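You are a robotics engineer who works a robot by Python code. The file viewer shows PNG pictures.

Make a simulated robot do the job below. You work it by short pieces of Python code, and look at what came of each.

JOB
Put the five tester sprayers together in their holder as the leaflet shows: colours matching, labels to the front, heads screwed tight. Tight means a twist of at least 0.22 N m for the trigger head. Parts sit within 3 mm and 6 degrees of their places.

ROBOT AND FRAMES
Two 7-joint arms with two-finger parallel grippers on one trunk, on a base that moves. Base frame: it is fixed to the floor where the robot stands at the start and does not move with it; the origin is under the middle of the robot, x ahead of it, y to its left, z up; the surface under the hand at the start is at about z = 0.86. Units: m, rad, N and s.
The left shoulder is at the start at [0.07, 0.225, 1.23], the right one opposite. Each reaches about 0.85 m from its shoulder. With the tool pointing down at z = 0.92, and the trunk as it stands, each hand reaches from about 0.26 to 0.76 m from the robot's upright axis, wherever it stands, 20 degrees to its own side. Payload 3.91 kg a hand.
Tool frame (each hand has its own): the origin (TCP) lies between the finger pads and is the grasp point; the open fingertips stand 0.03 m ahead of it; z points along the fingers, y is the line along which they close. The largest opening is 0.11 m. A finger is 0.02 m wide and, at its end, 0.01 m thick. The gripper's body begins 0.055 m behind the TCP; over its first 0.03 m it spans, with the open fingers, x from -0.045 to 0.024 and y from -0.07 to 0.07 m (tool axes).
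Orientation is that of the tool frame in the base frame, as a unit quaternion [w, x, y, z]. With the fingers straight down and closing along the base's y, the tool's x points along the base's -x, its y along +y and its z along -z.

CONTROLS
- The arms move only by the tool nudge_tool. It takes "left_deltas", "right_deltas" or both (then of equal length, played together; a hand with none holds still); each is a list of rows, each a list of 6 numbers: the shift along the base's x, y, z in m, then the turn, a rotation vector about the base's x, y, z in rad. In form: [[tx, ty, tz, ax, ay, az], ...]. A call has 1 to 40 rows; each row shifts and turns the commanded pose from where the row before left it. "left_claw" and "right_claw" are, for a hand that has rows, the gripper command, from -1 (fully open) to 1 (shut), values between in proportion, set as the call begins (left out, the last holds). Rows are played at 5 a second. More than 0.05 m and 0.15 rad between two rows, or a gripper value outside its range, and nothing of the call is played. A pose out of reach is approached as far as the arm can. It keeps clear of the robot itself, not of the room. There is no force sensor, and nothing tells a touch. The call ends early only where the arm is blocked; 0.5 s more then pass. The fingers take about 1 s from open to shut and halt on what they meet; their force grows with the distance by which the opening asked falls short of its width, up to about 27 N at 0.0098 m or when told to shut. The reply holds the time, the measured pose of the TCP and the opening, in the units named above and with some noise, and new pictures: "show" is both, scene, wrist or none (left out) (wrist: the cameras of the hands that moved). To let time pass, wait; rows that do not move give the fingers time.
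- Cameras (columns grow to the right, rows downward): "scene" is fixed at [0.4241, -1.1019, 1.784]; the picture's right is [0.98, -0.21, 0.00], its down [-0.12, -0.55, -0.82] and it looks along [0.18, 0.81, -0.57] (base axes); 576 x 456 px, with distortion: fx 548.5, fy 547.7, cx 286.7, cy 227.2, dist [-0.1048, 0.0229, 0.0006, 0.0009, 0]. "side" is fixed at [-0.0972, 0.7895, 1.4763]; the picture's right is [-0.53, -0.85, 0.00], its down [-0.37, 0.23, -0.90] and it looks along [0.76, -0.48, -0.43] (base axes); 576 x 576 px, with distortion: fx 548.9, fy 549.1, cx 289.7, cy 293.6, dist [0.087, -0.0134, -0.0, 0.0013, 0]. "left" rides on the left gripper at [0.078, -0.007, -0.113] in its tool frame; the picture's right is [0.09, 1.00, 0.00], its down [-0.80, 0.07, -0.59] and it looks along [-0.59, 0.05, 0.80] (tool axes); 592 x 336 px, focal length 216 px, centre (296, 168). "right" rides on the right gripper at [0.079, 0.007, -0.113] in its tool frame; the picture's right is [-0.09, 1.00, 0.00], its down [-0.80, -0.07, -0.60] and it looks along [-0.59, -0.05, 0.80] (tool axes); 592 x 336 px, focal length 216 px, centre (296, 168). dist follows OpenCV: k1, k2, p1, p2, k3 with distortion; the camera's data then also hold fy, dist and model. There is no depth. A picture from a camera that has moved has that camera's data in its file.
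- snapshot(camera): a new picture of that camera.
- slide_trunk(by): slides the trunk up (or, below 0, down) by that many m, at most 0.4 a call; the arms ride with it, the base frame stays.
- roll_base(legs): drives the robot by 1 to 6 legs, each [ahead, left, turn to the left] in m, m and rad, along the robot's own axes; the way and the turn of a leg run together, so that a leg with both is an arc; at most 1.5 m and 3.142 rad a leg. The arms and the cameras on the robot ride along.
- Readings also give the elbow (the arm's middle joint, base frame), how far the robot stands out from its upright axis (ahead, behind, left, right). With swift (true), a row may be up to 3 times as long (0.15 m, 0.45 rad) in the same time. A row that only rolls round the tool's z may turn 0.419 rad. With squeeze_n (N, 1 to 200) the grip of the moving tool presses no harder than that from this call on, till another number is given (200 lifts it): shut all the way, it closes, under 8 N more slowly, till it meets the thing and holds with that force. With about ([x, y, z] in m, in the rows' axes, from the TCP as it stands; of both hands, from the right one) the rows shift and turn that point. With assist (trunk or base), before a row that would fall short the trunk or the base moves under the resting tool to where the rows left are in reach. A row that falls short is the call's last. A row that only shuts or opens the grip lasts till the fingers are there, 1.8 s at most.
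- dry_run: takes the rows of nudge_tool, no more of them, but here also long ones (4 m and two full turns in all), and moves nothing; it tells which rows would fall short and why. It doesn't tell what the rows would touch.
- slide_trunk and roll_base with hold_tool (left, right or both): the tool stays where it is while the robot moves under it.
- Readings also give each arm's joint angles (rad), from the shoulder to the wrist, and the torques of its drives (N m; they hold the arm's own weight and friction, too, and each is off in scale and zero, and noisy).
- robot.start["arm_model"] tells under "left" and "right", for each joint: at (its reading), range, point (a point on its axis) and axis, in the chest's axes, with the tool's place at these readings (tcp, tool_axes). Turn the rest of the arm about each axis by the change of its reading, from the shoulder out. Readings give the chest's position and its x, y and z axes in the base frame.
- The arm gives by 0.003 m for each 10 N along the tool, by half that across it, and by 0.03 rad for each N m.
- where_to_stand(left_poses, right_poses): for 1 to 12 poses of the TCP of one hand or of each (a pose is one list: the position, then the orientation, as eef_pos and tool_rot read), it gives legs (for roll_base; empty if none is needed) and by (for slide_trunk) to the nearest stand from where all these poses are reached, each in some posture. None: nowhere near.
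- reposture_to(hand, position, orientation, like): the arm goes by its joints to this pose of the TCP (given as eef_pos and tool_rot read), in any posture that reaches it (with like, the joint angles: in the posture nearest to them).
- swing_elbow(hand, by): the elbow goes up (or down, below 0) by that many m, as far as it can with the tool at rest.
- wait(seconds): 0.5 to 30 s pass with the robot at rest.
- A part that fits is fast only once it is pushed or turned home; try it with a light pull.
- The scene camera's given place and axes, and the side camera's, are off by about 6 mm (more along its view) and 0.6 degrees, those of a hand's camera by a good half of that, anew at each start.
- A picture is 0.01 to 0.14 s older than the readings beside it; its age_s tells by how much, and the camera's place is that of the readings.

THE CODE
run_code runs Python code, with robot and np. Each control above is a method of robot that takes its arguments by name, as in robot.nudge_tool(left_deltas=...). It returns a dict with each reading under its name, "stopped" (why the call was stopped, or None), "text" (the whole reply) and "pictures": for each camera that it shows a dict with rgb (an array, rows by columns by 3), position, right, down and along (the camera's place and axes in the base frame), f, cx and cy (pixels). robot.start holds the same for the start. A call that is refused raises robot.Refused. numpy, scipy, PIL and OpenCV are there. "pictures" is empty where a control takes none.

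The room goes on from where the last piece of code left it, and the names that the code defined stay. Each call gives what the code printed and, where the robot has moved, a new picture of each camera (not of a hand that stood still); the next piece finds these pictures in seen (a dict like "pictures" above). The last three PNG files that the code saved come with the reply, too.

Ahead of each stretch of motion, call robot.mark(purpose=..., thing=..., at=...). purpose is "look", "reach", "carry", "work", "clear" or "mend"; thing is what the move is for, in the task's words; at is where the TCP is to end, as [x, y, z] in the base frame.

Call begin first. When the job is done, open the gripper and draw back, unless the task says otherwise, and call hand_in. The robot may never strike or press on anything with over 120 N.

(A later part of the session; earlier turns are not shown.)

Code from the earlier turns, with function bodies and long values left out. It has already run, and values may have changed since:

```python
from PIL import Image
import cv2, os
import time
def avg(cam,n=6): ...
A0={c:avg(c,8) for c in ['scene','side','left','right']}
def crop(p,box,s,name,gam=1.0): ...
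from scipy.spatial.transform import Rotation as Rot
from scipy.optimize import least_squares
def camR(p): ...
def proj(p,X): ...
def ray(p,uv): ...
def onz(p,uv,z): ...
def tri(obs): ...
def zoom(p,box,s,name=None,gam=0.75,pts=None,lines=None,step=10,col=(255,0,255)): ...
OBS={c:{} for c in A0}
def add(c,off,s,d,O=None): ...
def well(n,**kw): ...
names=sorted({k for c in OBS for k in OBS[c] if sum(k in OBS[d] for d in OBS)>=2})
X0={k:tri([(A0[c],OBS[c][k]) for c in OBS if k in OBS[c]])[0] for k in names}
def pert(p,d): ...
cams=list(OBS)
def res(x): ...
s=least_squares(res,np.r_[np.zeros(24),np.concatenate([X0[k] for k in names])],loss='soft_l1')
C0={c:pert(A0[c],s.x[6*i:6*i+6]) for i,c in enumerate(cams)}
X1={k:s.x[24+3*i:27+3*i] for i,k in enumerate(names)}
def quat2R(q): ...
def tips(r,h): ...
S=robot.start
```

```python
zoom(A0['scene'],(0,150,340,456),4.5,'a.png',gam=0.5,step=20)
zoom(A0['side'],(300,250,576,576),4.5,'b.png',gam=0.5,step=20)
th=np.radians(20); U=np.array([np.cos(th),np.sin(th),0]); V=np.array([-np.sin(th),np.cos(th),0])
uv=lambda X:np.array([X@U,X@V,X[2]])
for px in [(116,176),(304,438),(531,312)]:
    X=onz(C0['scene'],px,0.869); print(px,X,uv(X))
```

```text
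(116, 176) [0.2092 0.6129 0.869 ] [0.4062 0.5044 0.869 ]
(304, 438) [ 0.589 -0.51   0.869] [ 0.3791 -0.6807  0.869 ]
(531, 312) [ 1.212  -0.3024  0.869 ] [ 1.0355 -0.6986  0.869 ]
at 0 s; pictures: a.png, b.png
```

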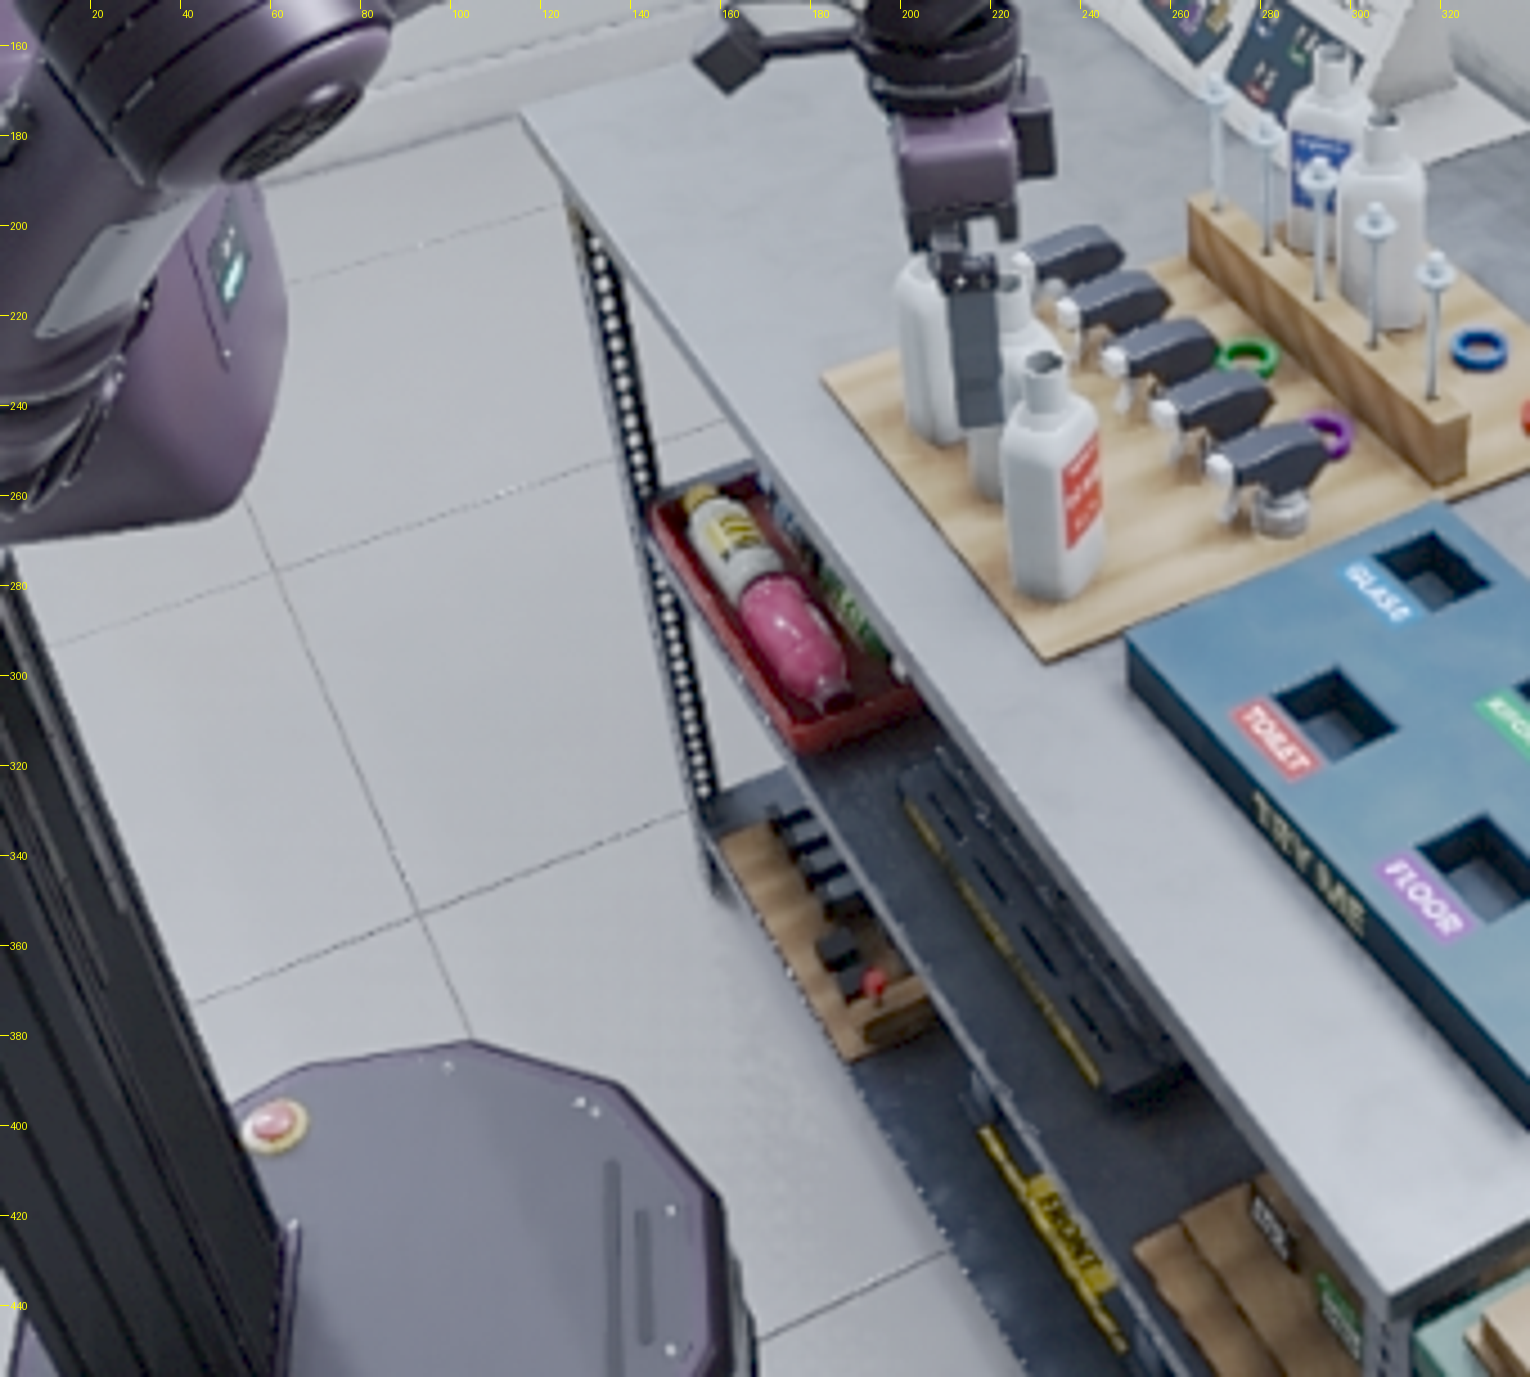

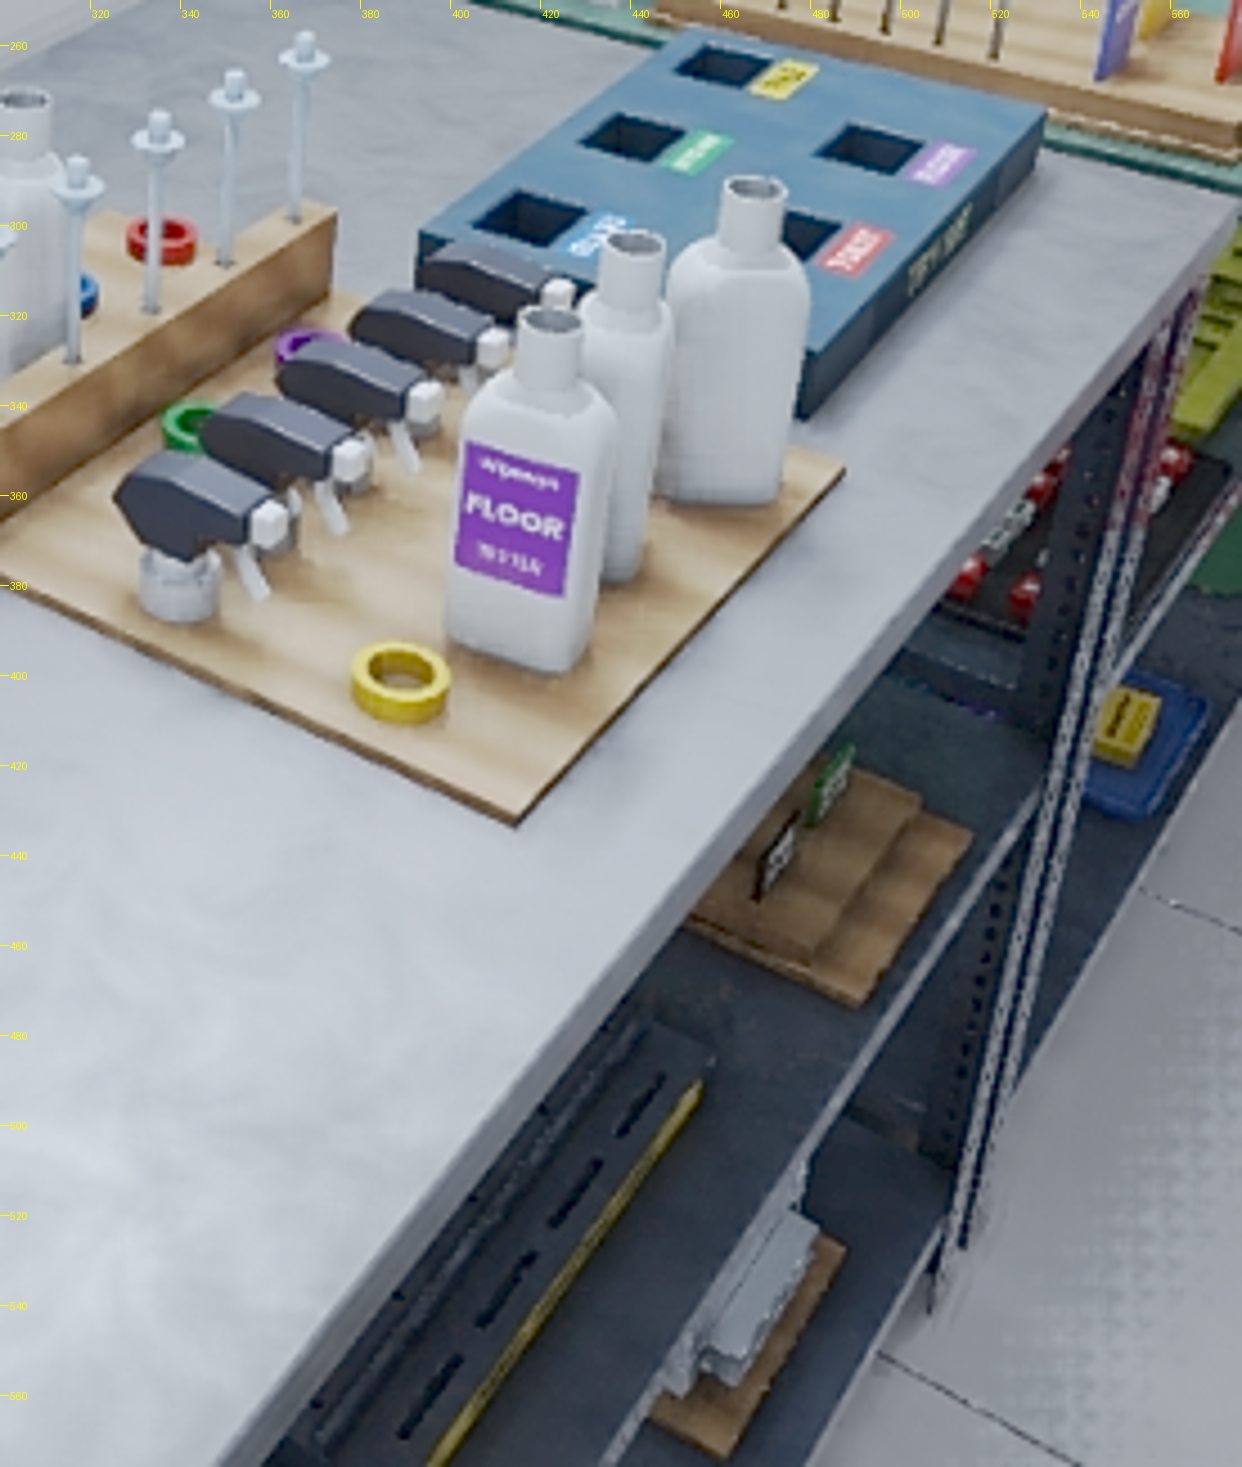

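```python
vs=np.array([(303,1066),(470,1040),(618,1082),(720,1197),(730,1350)])/4.5+(0,150)
for z in (0.2,0.25,0.3,0.35):
    Xs=np.array([onz(C0['scene'],p,z) for p in vs]); print(z,np.round(np.hypot(Xs[:,0],Xs[:,1]),3),np.round(np.degrees(np.arctan2(Xs[:,1],Xs[:,0]))))
# lower shelf edge
AM=robot.start['arm_model']
def rotm(a,t):
    K=np.array([[0,-a[2],a[1]],[a[2],0,-a[0]],[-a[1],a[0],0]]); return np.eye(3)+np.sin(t)*K+(1-np.cos(t))*K@K
def fk(h,q,full=False):
    m=AM[h]; R=np.eye(3); t=np.zeros(3); pts=[];axs=[]
    for i in range(7):
        a=np.array(m['axis'][i]); a=a/np.linalg.norm(a); p=np.array(m['point'][i])
        pts.append(R@p+t); axs.append(R@a)
        Ri=rotm(a,q[i]-m['at'][i]); t=t+R@(p-Ri@p); R=R@Ri
    P=R@np.array(m['tcp'])+t; Rt=R@np.array(m['tool_axes']).T
    return (P,Rt,np.array(pts),np.array(axs)) if full else (P,Rt)
for h in AM:
    P,Rt,pts,axs=fk(h,AM[h]['at'],True)
    print(h,np.linalg.norm(np.diff(pts,axis=0),axis=1),np.linalg.norm(pts[3]-pts[1]),np.linalg.norm(pts[5]-pts[3]),np.linalg.norm(P-pts[5]))
    for q4 in (0.035,0.3,0.6,1.0):
        q=list(AM[h]['at']); q[3]=q4; pts=fk(h,q,True)[2]; print(q4,np.linalg.norm(pts[5]-pts[1]))
def Rdown(yaw):  # yaw = heading of the tool's -x (the way the hand camera faces); 0 at the start
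    return Rot.from_euler('z',yaw).as_matrix()@np.diag([-1.,1,-1])
def R2q(R):
    q=Rot.from_matrix(R).as_quat(); return [q[3],q[0],q[1],q[2]]
def pose(p,yaw): return [float(x) for x in list(p)+R2q(Rdown(np.radians(yaw)))]
L=[pose([0.764,0.285,1.15],20),pose([0.764,0.285,0.98],20),pose([0.82,-0.34,1.15],20),pose([0.82,-0.34,0.98],20),pose([0.847,0.054,0.9],20),pose([0.485,0.203,0.9],20),pose([0.53,-0.02,1.0],20)]
print(robot.where_to_stand(right_poses=L)['text'])
print(robot.where_to_stand(left_poses=L)['text'])
```

```text
0.2 [0.316 0.311 0.295 0.273 0.252] [105.  80.  54.  24.  -6.]
0.25 [0.269 0.27  0.267 0.265 0.262] [104.  76.  47.  16. -13.]
0.3 [0.222 0.231 0.244 0.263 0.277] [102.  70.  39.   8. -19.]
0.35 [0.175 0.195 0.227 0.266 0.295] [100.  63.  29.  -1. -25.]
left [0.07   0.09   0.2109 0.2857 0.075  0.055 ] 0.30062671205333696 0.3031884397532334 0.19000518413980183
0.035 0.5984375189932596
0.3 0.5971469713903894
0.6 0.5832622897077337
1.0 0.544831072663785
right [0.07   0.09   0.2109 0.2858 0.075  0.055 ] 0.3006313689554036 0.3031204546050959 0.19000515782472854
0.035 0.5983627788846047
0.3 0.5970787380264463
0.6 0.5832029088394978
1.0 0.5447856051914884
legs: [[0.15, -0.075, 0.0], [0.0, 0.0, 1.047]]
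by: 0.2
legs: [[0.225, -0.3, 0.0], [0.0, 0.0, -0.262]]
by: 0.1
at 0 s; pictures: scene, side
```

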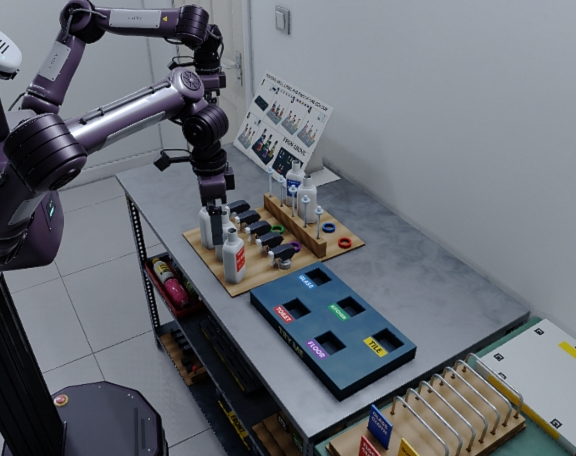

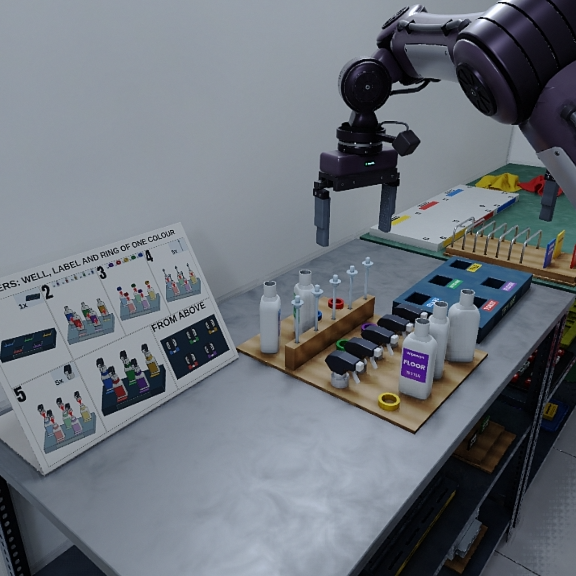

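```python
def jac(h,q):
    P,Rt,pts,axs=fk(h,q,True)
    return P,Rt,np.vstack([np.cross(axs,P-pts).T,axs.T]),pts
LIM=np.array(AM['left']['range']); MID=LIM.mean(1); HALF=(LIM[:,1]-LIM[:,0])/2
def ik(h,q,P,R,it=30,null=0.15,lim7=True):
    q=np.array(q,float)
    for i in range(it):
        p,Rt,J,_=jac(h,q); e=np.r_[P-p,0.3*Rot.from_matrix(R@Rt.T).as_rotvec()]; J=J*np.r_[1,1,1,.3,.3,.3][:,None]
        Jp=J.T@np.linalg.inv(J@J.T+1e-4*np.eye(6)); dq=Jp@e
        g=-((q-MID)/HALF)**5/HALF; g[6]=0
        n=np.linalg.svd(J)[2][-1]
        if i<it-6: dq=dq+null*n*(n@g)
        m=np.abs(dq).max()
        if m>0.3: dq*=0.3/m
        q=q+dq; q[:6]=np.clip(q[:6],LIM[:6,0],LIM[:6,1])
    p,Rt,J,_=jac(h,q); J=J*np.r_[1,1,1,.3,.3,.3][:,None]
    return q,np.linalg.norm(np.r_[P-p,0.3*Rot.from_matrix(R@Rt.T).as_rotvec()]),np.linalg.svd(J)[1][-1]
def tochest(st,P,R):
    x,y,hd,dz=st; Rz=Rot.from_euler('z',hd,degrees=True).as_matrix()
    return Rz.T@(np.array(P)-[x,y,1.2303+dz])-[0.008,0,0],Rz.T@R
KEY=dict(bluB=[0.764,0.285,0.98],bluBh=[0.764,0.285,1.15],redR=[0.847,0.054,0.90],yelR=[0.485,0.203,0.90],redB=[0.531,-0.02,0.98],redBh=[0.531,-0.02,1.15],T1h=[0.684,0.272,1.12],yelW=[0.82,-0.34,0.98],yelWh=[0.82,-0.34,1.2],purW=[0.695,-0.318,1.06],redWh=[0.65,-0.197,1.2],bluW=[0.729,-0.098,1.06])
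th=np.radians(18.7); U=np.array([np.cos(th),np.sin(th),0]); V=np.array([-np.sin(th),np.cos(th),0])
def evalstand(h,st,verbose=False):
    out=[]
    for k,P in KEY.items():
        Pc,Rc=tochest(st,P,Rdown(np.radians(20)))
        q=np.array(AM[h]['at']); p0=fk(h,q)[0]
        for a in (0.33,0.66): q,_,_=ik(h,q,p0+(Pc-p0)*a,Rc,it=8)
        q,e,sv=ik(h,q,Pc,Rc,it=24)
        mg=np.minimum(q-LIM[:,0],LIM[:,1]-q)[:6]
        out.append((e,mg.min(),sv))
        if verbose: print(k,np.round(q,2),round(e,4),round(mg.min(),2),round(sv,3))
    out=np.array(out); return out[:,0].max(),out[:,1].min(),out[:,2].min()
t=time.time()
for h,sg in (('left',-1),('right',1)):
  for rel in (15,25,35,45):
    for dz in (0,0.1,0.2):
        a=np.radians(sg*rel); sh_v=0.07*np.sin(a)-sg*0.225*np.cos(a)
        b=0.10*U+(-0.22-sh_v)*V
        st=(b[0],b[1],18.7+sg*rel,dz); print(h,np.round(st,3),np.round(evalstand(h,st),3))
print(time.time()-t)
print(robot.snapshot(camera='left').keys())
print([robot.snapshot(camera='left')['pictures']['left']['position'] for i in range(4)])
```

```text
left [ 0.229 -0.365  3.7    0.   ] [0.342 0.    0.028]
left [ 0.229 -0.365  3.7    0.1  ] [0.294 0.    0.018]
left [ 0.229 -0.365  3.7    0.2  ] [0.182 0.    0.022]
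left [ 0.221 -0.341 -6.3    0.   ] [0.275 0.    0.02 ]
left [ 0.221 -0.341 -6.3    0.1  ] [0.215 0.    0.023]
left [ 0.221 -0.341 -6.3    0.2  ] [0.038 0.    0.01 ]
left [  0.211  -0.313 -16.3     0.   ] [0.469 0.    0.015]
left [  0.211  -0.313 -16.3     0.1  ] [0.255 0.    0.025]
left [  0.211  -0.313 -16.3     0.2  ] [0.007 0.    0.035]
left [  0.2   -0.28 -26.3    0.  ] [0.631 0.    0.007]
left [  0.2   -0.28 -26.3    0.1 ] [0.152 0.    0.029]
left [  0.2   -0.28 -26.3    0.2 ] [0.045 0.    0.045]
right [ 0.101  0.012 33.7    0.   ] [0.335 0.    0.019]
right [ 0.101  0.012 33.7    0.1  ] [0.338 0.    0.024]
right [ 0.101  0.012 33.7    0.2  ] [0.227 0.    0.011]
right [ 0.109 -0.011 43.7    0.   ] [0.528 0.    0.008]
right [ 0.109 -0.011 43.7    0.1  ] [0.694 0.    0.028]
right [ 0.109 -0.011 43.7    0.2  ] [0.15  0.    0.015]
right [ 0.119 -0.04  53.7    0.   ] [0.752 0.    0.032]
right [ 0.119 -0.04  53.7    0.1  ] [1.009 0.    0.038]
right [ 0.119 -0.04  53.7    0.2  ] [0.037 0.    0.028]
right [ 0.13  -0.073 63.7    0.   ] [0.854 0.    0.032]
right [ 0.13  -0.073 63.7    0.1  ] [1.01  0.    0.039]
right [ 0.13  -0.073 63.7    0.2  ] [0.042 0.    0.043]
12.148645877838135
dict_keys(['stopped', 'text', 'taken', 'pictures'])
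[array([0.4497, 0.2669, 1.3295]), array([0.4497, 0.2669, 1.3295]), array([0.4497, 0.2669, 1.3295]), array([0.4497, 0.2669, 1.3295])]
at 0 s; pictures: none, as the robot has not moved
```

```python
def vrot(a,t):
    K=np.array([[0,-a[2],a[1]],[a[2],0,-a[0]],[-a[1],a[0],0]]); return np.eye(3)+np.sin(t)[:,None,None]*K+(1-np.cos(t))[:,None,None]*(K@K)
m=AM['left']; AX=np.array(m['axis']); AX/=np.linalg.norm(AX,axis=1)[:,None]; PT=np.array(m['point']); AT=np.array(m['at'])
rng=np.random.default_rng(0); SQ=[];SP=[];SE=[];SY=[]
for rep in range(10):
    N=400000
    q=np.zeros((N,7)); q[:,:4]=rng.uniform(LIM[:4,0],LIM[:4,1],(N,4))
    R=np.tile(np.eye(3),(N,1,1)); t=np.zeros((N,3))
    def stepj(i):
        global R,t
        Ri=vrot(AX[i],q[:,i]-AT[i]); t=t+np.einsum('nij,nj->ni',R,PT[i]-Ri@PT[i]); R=R@Ri
    for i in range(4): stepj(i)
    el=R@PT[3]+t
    a=(R@AX[5])[:,2]; b=(R@np.cross(AX[4],AX[5]))[:,2]
    q5=AT[4]+np.arctan2(-a,b); q5=(q5+np.pi/2)%np.pi-np.pi/2; q[:,4]=q5; stepj(4)
    a=(R@AX[6])[:,2]; b=(R@np.cross(AX[5],AX[6]))[:,2]
    q6=AT[5]+np.arctan2(b,a); q[:,5]=(q6+np.pi)%(2*np.pi)-np.pi; stepj(5)
    P=R@np.array(m['tcp'])+t; xx=R@np.array(m['tool_axes'][0]); yaw=np.arctan2(-xx[:,1],-xx[:,0])
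    q[:,6]=(AT[6]-yaw+np.pi)%(2*np.pi)-np.pi   # J7 for yaw 0
    ok=(np.abs(q[:,4])<1.466)&(np.abs(q[:,5])<2.007)&(P[:,0]>-0.1)&(P[:,2]<0.05)&(P[:,2]>-0.6)
    SQ.append(q[ok]);SP.append(P[ok]);SE.append(el[ok])
SQ=np.vstack(SQ);SP=np.vstack(SP);SE=np.vstack(SE); print(SQ.shape)
MG=np.minimum(SQ-LIM[:,0],LIM[:,1]-SQ)[:,:6].min(1)
import matplotlib; matplotlib.use('Agg'); import matplotlib.pyplot as plt
fig,ax=plt.subplots(2,4,figsize=(20,12))
for j,z in enumerate((-0.1,-0.2,-0.3,-0.45)):
  for i,fam in enumerate((SQ[:,2]<0,SQ[:,2]>0)):
    s=(np.abs(SP[:,2]-z)<0.02)&fam; o=np.argsort(MG[s])
    sc=ax[i,j].scatter(-SP[s][o,1],SP[s][o,0],c=MG[s][o],s=14,vmin=0,vmax=0.7,cmap='jet'); ax[i,j].set_aspect('equal'); ax[i,j].set_title(f'z={z} fam{i}'); ax[i,j].grid(); ax[i,j].set_xlim(-0.95,0.45); ax[i,j].set_ylim(-0.1,0.8)
plt.tight_layout(); plt.savefig('a.png',dpi=80)
```

```text
(1114426, 7)
Traceback (most recent call last):
  File "code10", line 25, in <module>
    import matplotlib; matplotlib.use('Agg'); import matplotlib.pyplot as plt
    ^^^^^^^^^^^^^^^^^
ModuleNotFoundError: No module named 'matplotlib'
at 0 s; pictures: none, as the robot has not moved
```

```python
def wsmap(z,sel,val=None,res=0.02):
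    s=(np.abs(SP[:,2]-z)<0.025)&sel
    G=np.full((45,70),-1.); ix=((0.8-SP[s,0])/res).astype(int); iy=((0.95-SP[s,1])/res).astype(int)
    ok=(ix>=0)&(ix<45)&(iy>=0)&(iy<70); np.maximum.at(G,(ix[ok],iy[ok]),MG[s][ok]); return G
rows=[]
for z in (-0.05,-0.15,-0.25,-0.35,-0.5):
    r=[]
    for sel in (SQ[:,5]>0,SQ[:,5]<0):
        G=wsmap(z,sel); im=cv2.applyColorMap((np.clip(G/0.7,0,1)*255).astype(np.uint8),cv2.COLORMAP_JET)[:,:,::-1].copy(); im[G<0]=255
        im=cv2.resize(im,None,fx=7,fy=7,interpolation=cv2.INTER_NEAREST)
        for x in np.arange(0,0.8,0.2): cv2.line(im,(0,int((0.8-x)*350)),(490,int((0.8-x)*350)),(0,0,0),1); cv2.putText(im,f'{x:.1f}',(0,int((0.8-x)*350)),0,0.4,(0,0,0))
        for y in np.arange(-0.4,0.9,0.2): cv2.line(im,(int((0.95-y)*350),0),(int((0.95-y)*350),315),(0,0,0),1); cv2.putText(im,f'{y:.1f}',(int((0.95-y)*350),310),0,0.4,(0,0,0))
        cv2.putText(im,f'z={z}',(200,15),0,0.6,(0,0,0),2); r.append(im)
    rows.append(np.hstack(r))
Image.fromarray(np.vstack(rows)).save('a.png')
```

```text
at 0 s; pictures: a.png
```

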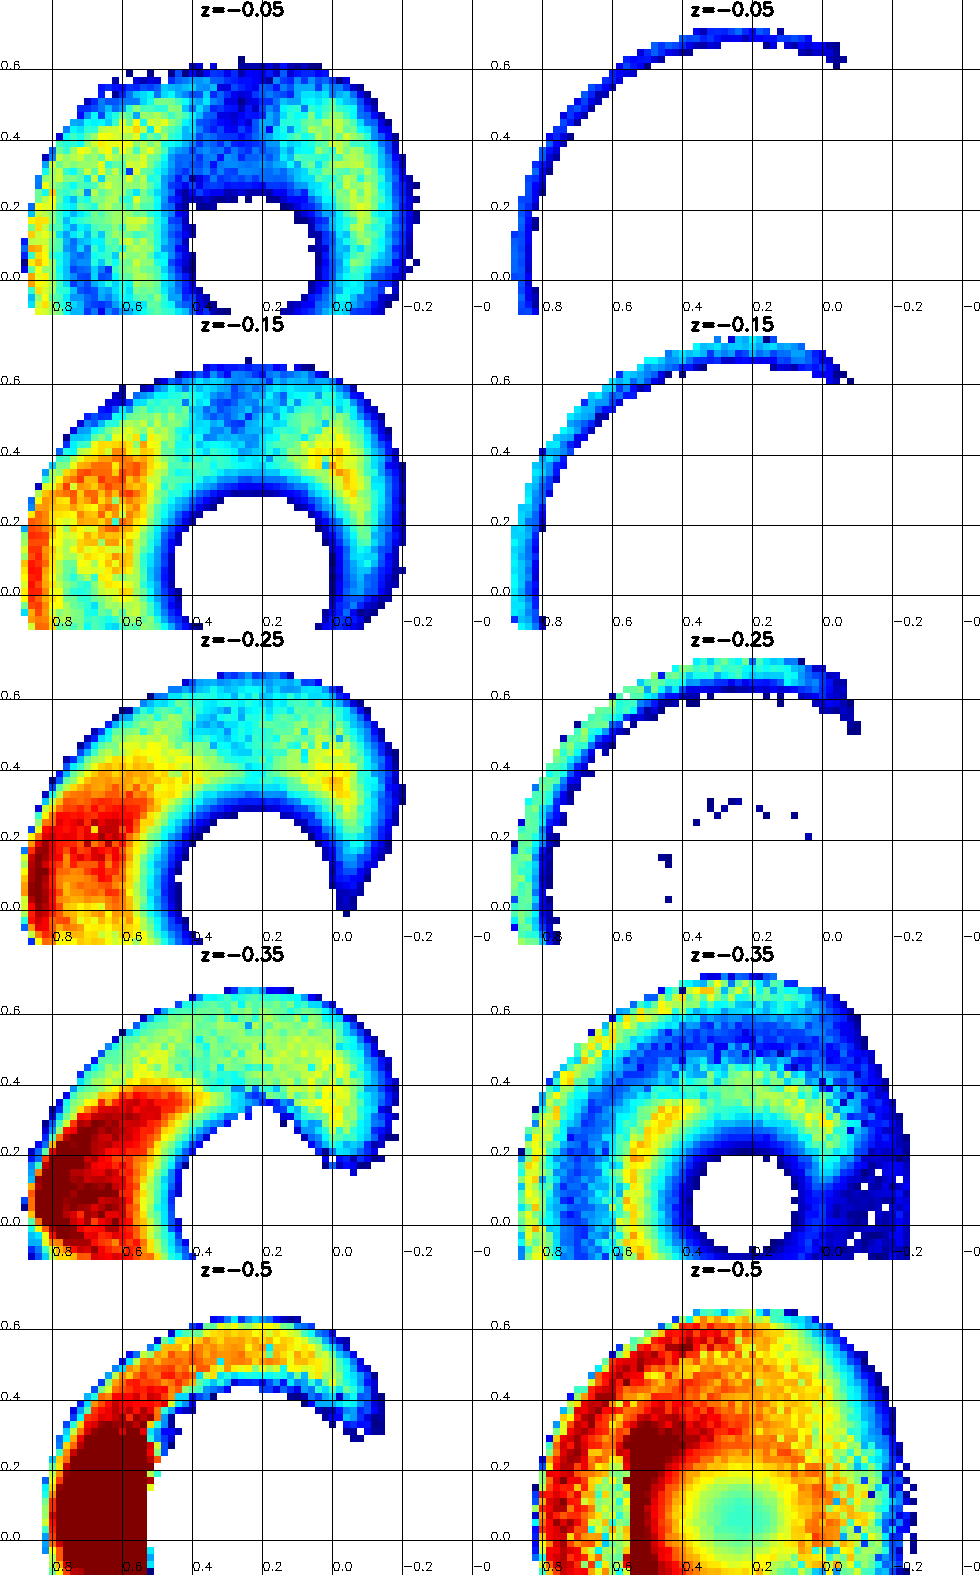

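```python
from scipy.spatial import cKDTree
sel=(SQ[:,5]>0)&(SQ[:,2]<0)&(SQ[:,4]<0.3)
MG2=np.minimum(MG,1.57-SQ[:,1])
sel&=MG2>0
Qs,Ps,Ms,Es=SQ[sel],SP[sel],MG2[sel],SE[sel]; KD=cKDTree(Ps); print(len(Ps))
def best(st,P,r=0.022):
    Pc,_=tochest(st,P,np.eye(3)); Pc=Pc*[1,-1,1]
    idx=KD.query_ball_point(Pc,r)
    if not idx: return -1,None
    i=idx[np.argmax(Ms[idx])]; return Ms[i],Qs[i]
KA=dict(redB=[0.531,-0.02,0.98],redBh=[0.531,-0.02,1.1],yelB=[0.52,0.062,0.98],purB=[0.49,0.138,0.98],purBh=[0.49,0.138,1.1],yelW=[0.82,-0.34,0.98],yelWh=[0.82,-0.34,1.1],purW=[0.695,-0.318,0.98],redW=[0.65,-0.197,0.98],redWh=[0.65,-0.197,1.1])
KB=dict(bluB=[0.764,0.285,0.98],bluBh=[0.764,0.285,1.15],redR=[0.847,0.054,0.90],bluR=[0.826,0.135,0.9],yelR=[0.485,0.203,0.90],yelRh=[0.485,0.203,1.08],T1h=[0.684,0.272,1.1],H5=[0.67,0,0.93],H5h=[0.67,0,1.18],H1=[0.59,0.24,0.93],yelW=[0.82,-0.34,1.02],yelWh=[0.82,-0.34,1.19],purW=[0.695,-0.318,1.03],purWh=[0.695,-0.318,1.19],redW=[0.65,-0.197,1.03],redWh=[0.65,-0.197,1.19],bluW=[0.729,-0.098,0.98],bluWh=[0.729,-0.098,1.19])
for K in (KA,KB):
    out=[]
    for u in (0.04,0.07,0.10):
      for v in (-0.2,-0.15,-0.1,-0.05,0,0.05):
        for rel in range(-10,61,5):
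          for dz in (0,0.05,0.1,0.15,0.2):
            b=u*U+v*V; st=(b[0],b[1],18.7+rel,dz); ms=[best(st,P)[0] for P in K.values()]
            out.append((min(ms),np.mean(ms),u,v,rel,dz,list(K)[int(np.argmin(ms))]))
    out.sort(reverse=True)
    for o in out[:14]: print(np.round(o[:6],3),o[6])
    print()
```

```text
148851
[ 0.264  0.36   0.04  -0.2   15.     0.2  ] redW
[ 0.248  0.349  0.07  -0.1    0.     0.2  ] redB
[ 0.243  0.368  0.04  -0.15  10.     0.2  ] redB
[ 0.24   0.372  0.04  -0.15   5.     0.2  ] purB
[ 0.238  0.339  0.07  -0.15   5.     0.15 ] yelWh
[ 0.235  0.342  0.1   -0.1    0.     0.15 ] yelWh
[ 0.225  0.337  0.07  -0.1   -5.     0.15 ] yelWh
[ 0.223  0.349  0.1   -0.1   -5.     0.15 ] yelWh
[ 0.223  0.349  0.04  -0.15   5.     0.15 ] yelWh
[ 0.22   0.363  0.04  -0.15  10.     0.15 ] yelWh
[ 0.219  0.35   0.07  -0.1    5.     0.15 ] redWh
[ 0.219  0.316  0.07  -0.2   10.     0.15 ] redW
[ 0.216  0.338  0.04  -0.2   10.     0.15 ] purB
[ 0.215  0.366  0.04  -0.1    5.     0.15 ] yelWh

[-1.    -0.011  0.1    0.     5.     0.2  ] bluB
[-1.    -0.071  0.1   -0.05   5.     0.2  ] bluB
[-1.    -0.075  0.1    0.     0.     0.2  ] bluB
[-1.    -0.076  0.07  -0.05   5.     0.2  ] bluB
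[-1.    -0.082  0.1   -0.05  10.     0.2  ] bluB
[-1.    -0.084  0.04  -0.05  10.     0.2  ] bluB
[-1.    -0.092  0.1    0.     0.     0.15 ] bluB
[-1.    -0.098  0.1   -0.05   5.     0.15 ] bluB
[-1.    -0.098  0.07  -0.05   5.     0.15 ] bluB
[-1.   -0.1   0.1  -0.05  0.    0.15] bluB
[-1.    -0.123  0.1    0.05   0.     0.2  ] bluB
[-1.    -0.127  0.07   0.05   5.     0.2  ] bluB
[-1.    -0.131  0.04  -0.05  20.     0.2  ] bluB
[-1.    -0.132  0.1   -0.05   0.     0.2  ] bluB
at 0 s; pictures: none, as the robot has not moved
```

```python
def showmaps(zs,sels,name='a.png'):
  rows=[]
  for z in zs:
    r=[]
    for sel in sels:
        G=wsmap(z,sel); im=cv2.applyColorMap((np.clip(G/0.7,0,1)*255).astype(np.uint8),cv2.COLORMAP_JET)[:,:,::-1].copy(); im[G<0]=255
        im=cv2.resize(im,None,fx=7,fy=7,interpolation=cv2.INTER_NEAREST)
        for x in np.arange(0,0.8,0.2): cv2.line(im,(0,int((0.8-x)*350)),(490,int((0.8-x)*350)),(0,0,0),1); cv2.putText(im,f'{x:.1f}',(0,int((0.8-x)*350)),0,0.4,(0,0,0))
        for y in np.arange(-0.4,0.9,0.2): cv2.line(im,(int((0.95-y)*350),0),(int((0.95-y)*350),315),(0,0,0),1); cv2.putText(im,f'{y:.1f}',(int((0.95-y)*350),310),0,0.4,(0,0,0))
        cv2.putText(im,f'z={z}',(200,15),0,0.6,(0,0,0),2); r.append(im)
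    rows.append(np.hstack(r))
  Image.fromarray(np.vstack(rows)).save(name)
f=(SQ[:,5]>0)
showmaps((-0.15,-0.25,-0.35,-0.45,-0.53),[f&(SQ[:,2]<0)&(SQ[:,1]<1.57),f&(SQ[:,2]>0)&(SQ[:,1]<1.57),f&(SQ[:,1]>1.57)])
for P in ([0.5,0.3,-0.25],[0.4,0.6,-0.25],[0.25,0.75,-0.25],[0.25,0.75,-0.45],[0.55,0.3,-0.45]):
    idx=np.where((np.linalg.norm(SP-P,axis=1)<0.02)&f)[0]; idx=idx[np.argsort(SE[idx,2])]
    print(P)
    for i in idx[::max(1,len(idx)//10)]: print('  ',np.round(SQ[i],2),np.round(SE[i],2))
```

```text
[0.5, 0.3, -0.25]
   [ 1.83  0.92 -1.93  1.67 -1.41  0.15  2.31] [0.26 0.45 0.05]
   [ 1.93  0.86 -2.09  1.62 -1.32  0.22  2.29] [0.26 0.44 0.06]
   [ 2.01  0.86 -2.18  1.67 -1.28  0.25  2.33] [0.26 0.44 0.08]
   [ 2.05  0.83 -2.18  1.67 -1.3   0.29  2.35] [0.26 0.44 0.09]
   [-1.02  2.27  0.87  1.69 -1.27  0.32  2.32] [0.25 0.44 0.1 ]
   [-1.02  2.4   0.79  1.63 -1.17  0.37  2.37] [0.27 0.42 0.11]
   [-0.92  2.36  0.65  1.77 -1.08  0.36  2.44] [0.25 0.43 0.12]
   [-0.89  2.51  0.5   1.66 -0.9   0.48  2.47] [0.27 0.4  0.14]
   [-0.83  2.53  0.45  1.72 -0.87  0.49  2.52] [0.26 0.39 0.16]
   [ 2.22 -0.36  2.48  1.71  0.86  0.52 -2.82] [0.3  0.13 0.16]
[0.4, 0.6, -0.25]
   [-0.83  1.73  0.68  1.3  -1.45  0.15  1.42] [0.12 0.52 0.03]
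   [-0.77  1.82  0.54  1.27 -1.4   0.24  1.44] [0.14 0.51 0.05]
   [-0.51  1.81  0.33  1.33 -1.44  0.25  1.45] [0.12 0.51 0.06]
   [-0.7   1.9   0.39  1.23 -1.34  0.34  1.44] [0.15 0.51 0.07]
   [-0.52  1.89  0.15  1.31 -1.26  0.36  1.47] [0.13 0.51 0.07]
   [1.9  0.29 1.89 1.27 1.27 0.42 3.14] [0.33 0.33 0.09]
   [-0.47  2.04 -0.    1.39 -1.13  0.5   1.62] [0.14 0.49 0.11]
   [2.12 0.33 2.1  1.39 0.93 0.63 2.92] [0.31 0.34 0.14]
   [-0.5   2.22 -0.27  1.41 -0.78  0.68  1.79] [0.17 0.47 0.15]
   [-0.64  2.43 -0.49  1.48 -0.25  0.75  2.14] [0.21 0.43 0.17]
   [-0.49  2.38 -0.45  1.5  -0.5   0.76  1.98] [0.18 0.44 0.18]
[0.25, 0.75, -0.25]
   [ 0.62  1.71 -0.84  0.92 -1.46  0.22  0.84] [0.06 0.52 0.03]
   [-0.1   1.74 -0.31  0.82 -1.38  0.39  0.84] [0.09 0.52 0.04]
   [ 0.03  1.78 -0.4   0.89 -1.42  0.39  0.88] [0.08 0.52 0.06]
   [-1.12  2.22 -1.28  0.86  1.22  0.63  2.86] [0.22 0.48 0.07]
   [-1.14  2.3  -1.38  0.97  1.29  0.53  2.85] [0.23 0.46 0.07]
   [ 2.89  1.21  2.53  0.97 -0.98  0.76  1.14] [0.1  0.51 0.09]
   [-0.18  1.96 -0.6   1.09 -1.01  0.69  1.21] [0.1  0.51 0.1 ]
   [-0.16  2.01 -0.76  1.08 -0.89  0.79  1.23] [0.1  0.5  0.11]
   [ 2.9   1.06  2.34  1.21 -0.64  0.8   1.46] [0.11 0.49 0.13]
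   [ 2.64  0.94  2.23  1.21 -0.09  0.91  1.87] [0.15 0.48 0.14]
   [2.58 0.86 2.07 1.3  0.25 0.85 2.08] [0.17 0.46 0.15]
[0.25, 0.75, -0.45]
   [ 0.85  1.05 -1.72  0.04 -1.08  0.72  0.77] [ 0.19  0.48 -0.11]
   [ 0.82  1.08  2.39  0.11  1.23  0.09 -2.92] [ 0.15  0.5  -0.1 ]
   [ 0.68  1.2  -1.3   0.3  -1.09  0.43  0.73] [ 0.15  0.5  -0.09]
   [ 1.09  0.91  2.23  0.54  1.19  0.07 -3.14] [ 0.21  0.47 -0.09]
   [ 1.04  1.03  2.35  0.38  1.2   0.18 -3.12] [ 0.18  0.49 -0.08]
   [ 0.55  1.29 -1.    0.51 -1.15  0.24  0.76] [ 0.13  0.51 -0.08]
   [ 0.92  1.25 -1.71  0.41 -1.01  0.58  0.92] [ 0.15  0.5  -0.07]
   [ 0.98  1.3  -1.95  0.54 -0.82  0.66  1.12] [ 0.14  0.51 -0.06]
   [1.32 0.99 2.48 0.63 1.   0.45 2.89] [ 0.21  0.48 -0.05]
   [ 1.18  1.35 -2.14  0.7  -0.78  0.6   1.2 ] [ 0.14  0.51 -0.04]
   [ 1.41  1.4  -2.5   0.82 -0.62  0.62  1.33] [ 0.13  0.52 -0.03]
[0.55, 0.3, -0.45]
   [ 1.32  0.58 -1.88  0.96 -1.08  0.07  2.01] [ 0.32  0.37 -0.07]
   [ 1.36  0.63 -1.9   1.11 -1.09  0.04  2.09] [ 0.31  0.39 -0.06]
   [ 1.4   0.62 -2.03  1.11 -1.01  0.12  2.12] [ 0.31  0.39 -0.05]
   [ 1.45 -0.36  2.02  1.1   1.08  0.11 -2.37] [ 0.35  0.14 -0.04]
   [ 1.46  0.61 -2.12  1.15 -0.97  0.16  2.18] [ 0.32  0.38 -0.04]
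   [ 1.48 -0.3   2.08  1.11  1.06  0.15 -2.44] [ 0.35  0.15 -0.03]
   [ 1.49  0.66 -2.11  1.19 -1.    0.15  2.16] [ 0.31  0.4  -0.03]
   [ 1.52  0.59 -2.16  1.14 -0.98  0.21  2.2 ] [ 0.32  0.38 -0.02]
   [ 1.53  0.59 -2.2   1.11 -0.96  0.25  2.18] [ 0.32  0.38 -0.02]
   [ 1.56 -0.18  2.35  1.08  0.85  0.33 -2.59] [ 0.36  0.18 -0.02]
   [ 1.6  -0.24  2.34  1.14  0.87  0.32 -2.58] [ 0.36  0.17 -0.  ]
   [ 1.65 -0.23  2.45  1.24  0.75  0.33 -2.68] [0.36 0.17 0.01]
at 0 s; pictures: a.png
```

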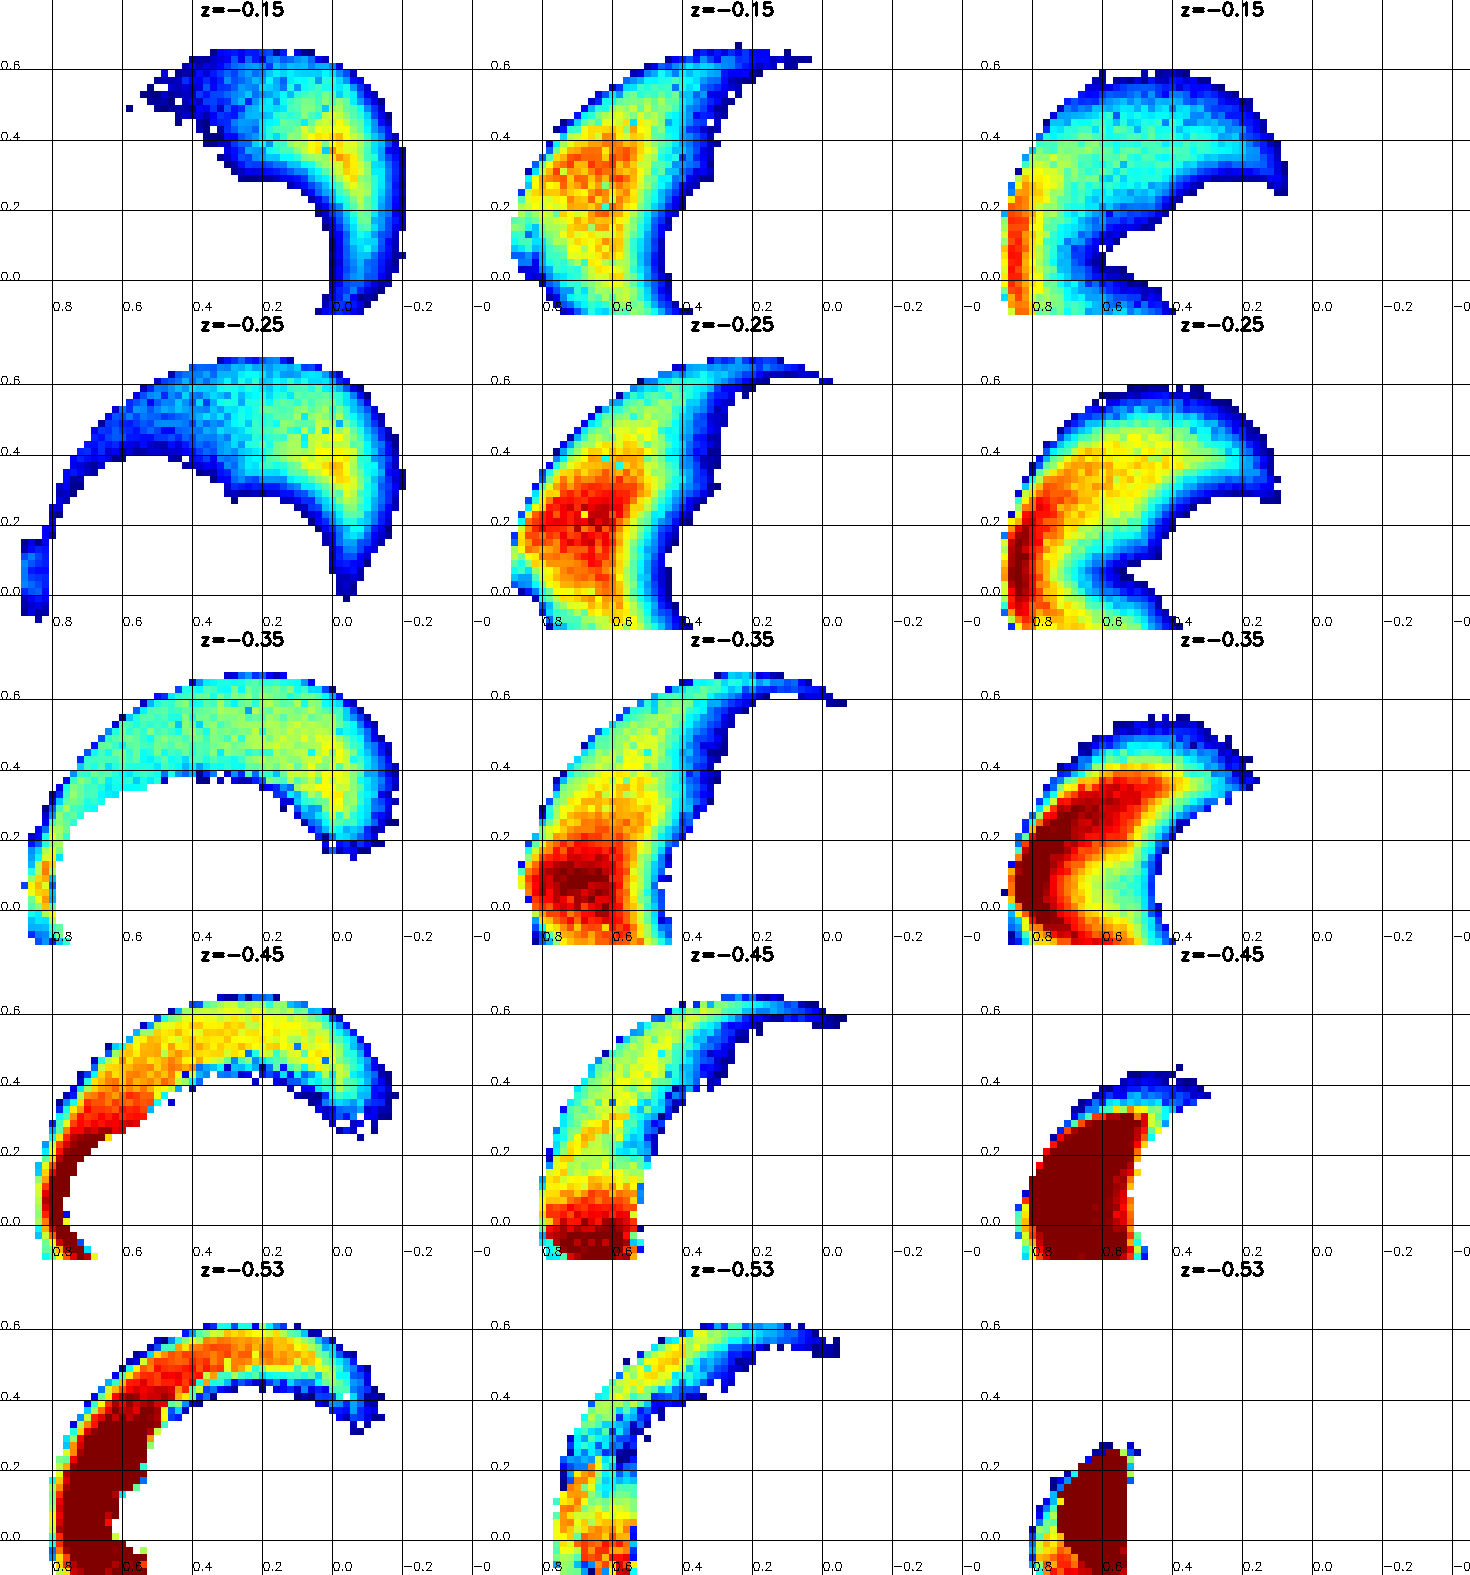

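```python
S=robot.start
def dry_stand(h,st,path):
    # path: list of (P,yaw_deg) in the world for the stand st; run from the present posture
    p=np.array(S[h+'_eef_pos']); yaw=0; rows=[]
    for P,y in path:
        Pc,_=tochest(st,P,np.eye(3)); Pw=Pc+[0.008,0,1.2303]; yw=np.radians(y-st[2])
        rows.append([float(x) for x in list(Pw-p)+[0,0,yw-yaw]]); p=Pw; yaw=yw
    r=robot.dry_run(**{h+'_deltas':rows}); return r
b=0.10*U-0.05*V
st=(b[0],b[1],18.7+30,0.2)
Y=110
path=[([0.7,0.1,1.19],Y),([0.764,0.285,1.15],Y),([0.764,0.285,0.98],Y),([0.764,0.285,1.15],Y),([0.729,-0.098,1.15],Y),([0.729,-0.098,0.98],Y),([0.729,-0.098,1.1],Y),([0.847,0.054,1.1],Y),([0.847,0.054,0.9],Y),([0.847,0.054,1.07],Y),([0.65,-0.197,1.07],Y),([0.65,-0.197,1.19],Y),([0.82,-0.34,1.19],Y),([0.82,-0.34,1.0],Y)]
t=time.time(); r=dry_stand('right',st,path); print(time.time()-t); print(r.keys()); print(r['text'])
```

```text
1.0402932167053223
dict_keys(['stopped', 'text', 'right hand would fall short', 'pictures'])
right hand would fall short: row 3, 5, 6 (row 3: joint 3 at its end (1 is at the shoulder); short by 0.011 m and 0.0 rad; another posture of the arm reaches the last pose; with assist the robot looks for a place from which the rows are in reach)
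at 0 s; pictures: scene, side
```

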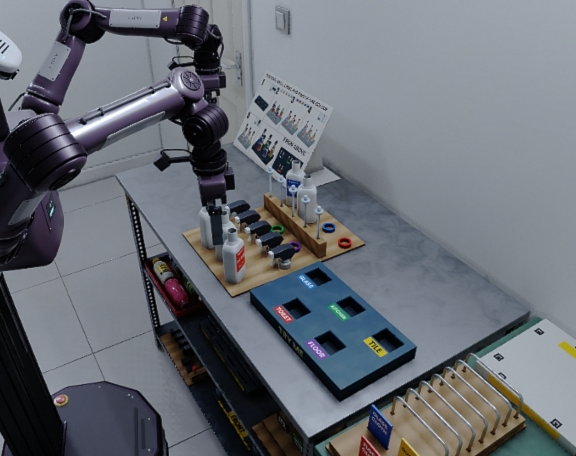

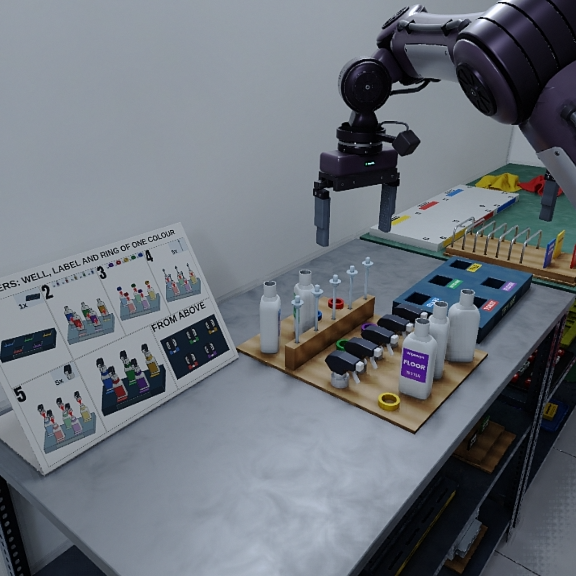

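```python
W=dict(blue=(0.7294,-0.0984),green=(0.7747,-0.219),yellow=(0.820,-0.340),red=(0.6497,-0.197),purple=(0.6954,-0.318))
def P3(xy,z): return [xy[0],xy[1],z]
def pp(a,za,zl,b,zc,zb): return [P3(a,zl),P3(a,za),P3(a,zl),P3(b,zc),P3(b,zb),P3(b,zc)]
B0=dict(red=(0.5312,-0.0201),yellow=(0.5203,0.0623),purple=(0.4895,0.1381),green=(0.7742,0.194),blue=(0.764,0.2854))
R0=dict(red=(0.8473,0.0541),blue=(0.8256,0.1354),green=(0.6768,0.1556),yellow=(0.4851,0.2034),purple=(0.715,0.04))
T0=[X1['fl%d'%i][:2] for i in range(1,6)]
H0=[np.array(t)-0.10*U[:2] for t in T0]
PATHS=dict(
 nearB=pp(B0['yellow'],.98,1.07,W['yellow'],1.05,.98)+pp(B0['red'],.98,1.07,W['red'],1.05,.98)+pp(B0['purple'],.98,1.07,W['purple'],1.05,.98),
 farB=pp(B0['green'],.98,1.07,W['green'],1.05,.98)+pp(B0['blue'],.98,1.07,W['blue'],1.05,.98),
 ring1=pp(R0['red'],.9,1.07,W['red'],1.08,1.03)+pp(R0['blue'],.9,1.07,W['blue'],1.08,1.03),
 ring2=pp(R0['yellow'],.9,1.07,W['yellow'],1.08,1.03)+pp(R0['green'],.9,1.07,W['green'],1.08,1.03),
 tube=pp(T0[0],1.04,1.12,W['yellow'],1.19,1.05)+pp(T0[4],1.04,1.12,W['red'],1.19,1.05)+pp(T0[2],1.04,1.12,W['blue'],1.19,1.05),
 head=pp(H0[0],.94,1.05,W['yellow'],1.15,1.08)+pp(H0[4],.94,1.05,W['red'],1.15,1.08)+pp(H0[2],.94,1.05,W['blue'],1.15,1.08))
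import re
def test(h,u,v,rel,dz,keys):
    b=u*U+v*V; st=(b[0],b[1],18.7+rel,dz); out={}
    Y=st[2]+(100 if h=='right' else -100)
    for k in keys:
        r=dry_stand(h,st,[(p,Y) for p in PATHS[k]]); t=r.get(h+' hand would fall short')
        if t is None: out[k]='ok'
        else:
            m=re.match(r'(.*?) \(row \d+: (.*?)[;(].*?short by ([\d.]+) m',t); out[k]=(m.group(1).replace('row ','').replace(' ','')+':'+m.group(2)[:8]+':'+m.group(3)) if m else t[:60]
    print(h,u,v,rel,dz,out); return out
t=time.time()
for rel in (-15,-25,-35):
  for v in (-0.32,-0.4):
    test('left',0.10,v,rel,0.2,PATHS)
for rel in (15,25):
  for v in (0.0,-0.05):
    test('right',0.10,v,rel,0.2,PATHS)
print(time.time()-t)
```

```text
left 0.1 -0.32 -15 0.2 {'nearB': '4,5,6,7:the arm :0.066', 'farB': '8,9:joint 3 :0.068', 'ring1': '2,3,8,9:joint 3 :0.149', 'ring2': '4,5,6,7:the arm :0.061', 'tube': '4,5,6,7:the arm :0.068', 'head': '4,5,6,7:the arm :0.06'}
left 0.1 -0.4 -15 0.2 {'nearB': '5,6:the arm :0.047', 'farB': '7,8,9:joint 3 :0.036', 'ring1': '2,3,8,9:joint 3 :0.106', 'ring2': '1,2,5:joint 3,:0.266', 'tube': 'ok', 'head': 'ok'}
left 0.1 -0.32 -25 0.2 {'nearB': '5,6:joint 3 :0.07', 'farB': 'ok', 'ring1': '2,8:joint 3 :0.021', 'ring2': '1,2,3,4,5:joint 3,:0.313', 'tube': 'ok', 'head': 'ok'}
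left 0.1 -0.4 -25 0.2 {'nearB': '1,2,3,4:joint 3,:0.235', 'farB': '8:joint 3 :0.035', 'ring1': '8:joint 3 :0.022', 'ring2': '1,2,3,4:joint 3,:0.407', 'tube': '1:joint 3,:0.319', 'head': '1,2:joint 3,:0.356'}
left 0.1 -0.32 -35 0.2 {'nearB': '1,2,3,4:joint 3,:0.247', 'farB': 'ok', 'ring1': 'ok', 'ring2': '1,2,3,4:joint 3,:0.423', 'tube': '1,2,3,4:joint 3,:0.386', 'head': '1,2,3,4:joint 3,:0.403'}
left 0.1 -0.4 -35 0.2 {'nearB': '1,2,3,4:joint 3,:0.353', 'farB': 'ok', 'ring1': 'ok', 'ring2': '1,2,3,4:joint 3,:0.508', 'tube': '1,2,3,4,13,14,15,16:joint 3,:0.484', 'head': '1,2,3,4:joint 3,:0.496'}
right 0.1 0.0 15 0.2 {'nearB': 'ok', 'farB': '7,8,9:joint 3 :0.044', 'ring1': '2,3,8,9:joint 3 :0.096', 'ring2': 'ok', 'tube': '10,11,13,14,15:joint 3,:0.076', 'head': 'ok'}
right 0.1 -0.05 15 0.2 {'nearB': 'ok', 'farB': '2,3,7,8,9,10:joint 3 :0.056', 'ring1': '2,3,7,8,9:joint 3 :0.106', 'ring2': 'ok', 'tube': '10,11,13,14,15,16:joint 3,:0.052', 'head': '10,13,14,15,16:joint 5 :0.032'}
right 0.1 0.0 25 0.2 {'nearB': 'ok', 'farB': '8:joint 3 :0.02', 'ring1': '8:joint 3 :0.022', 'ring2': 'ok', 'tube': '4,5,6,7,10,11,12,13,16,17,18:joint 3,:0.256', 'head': '16,18:joint 5 :0.041'}
right 0.1 -0.05 25 0.2 {'nearB': 'ok', 'farB': '7,8,9:joint 3 :0.007', 'ring1': '8:joint 3 :0.039', 'ring2': 'ok', 'tube': '4,5,6,14,15:joint 3,:0.222', 'head': 'ok'}
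66.29535365104675
at 0 s; pictures: scene, side
```

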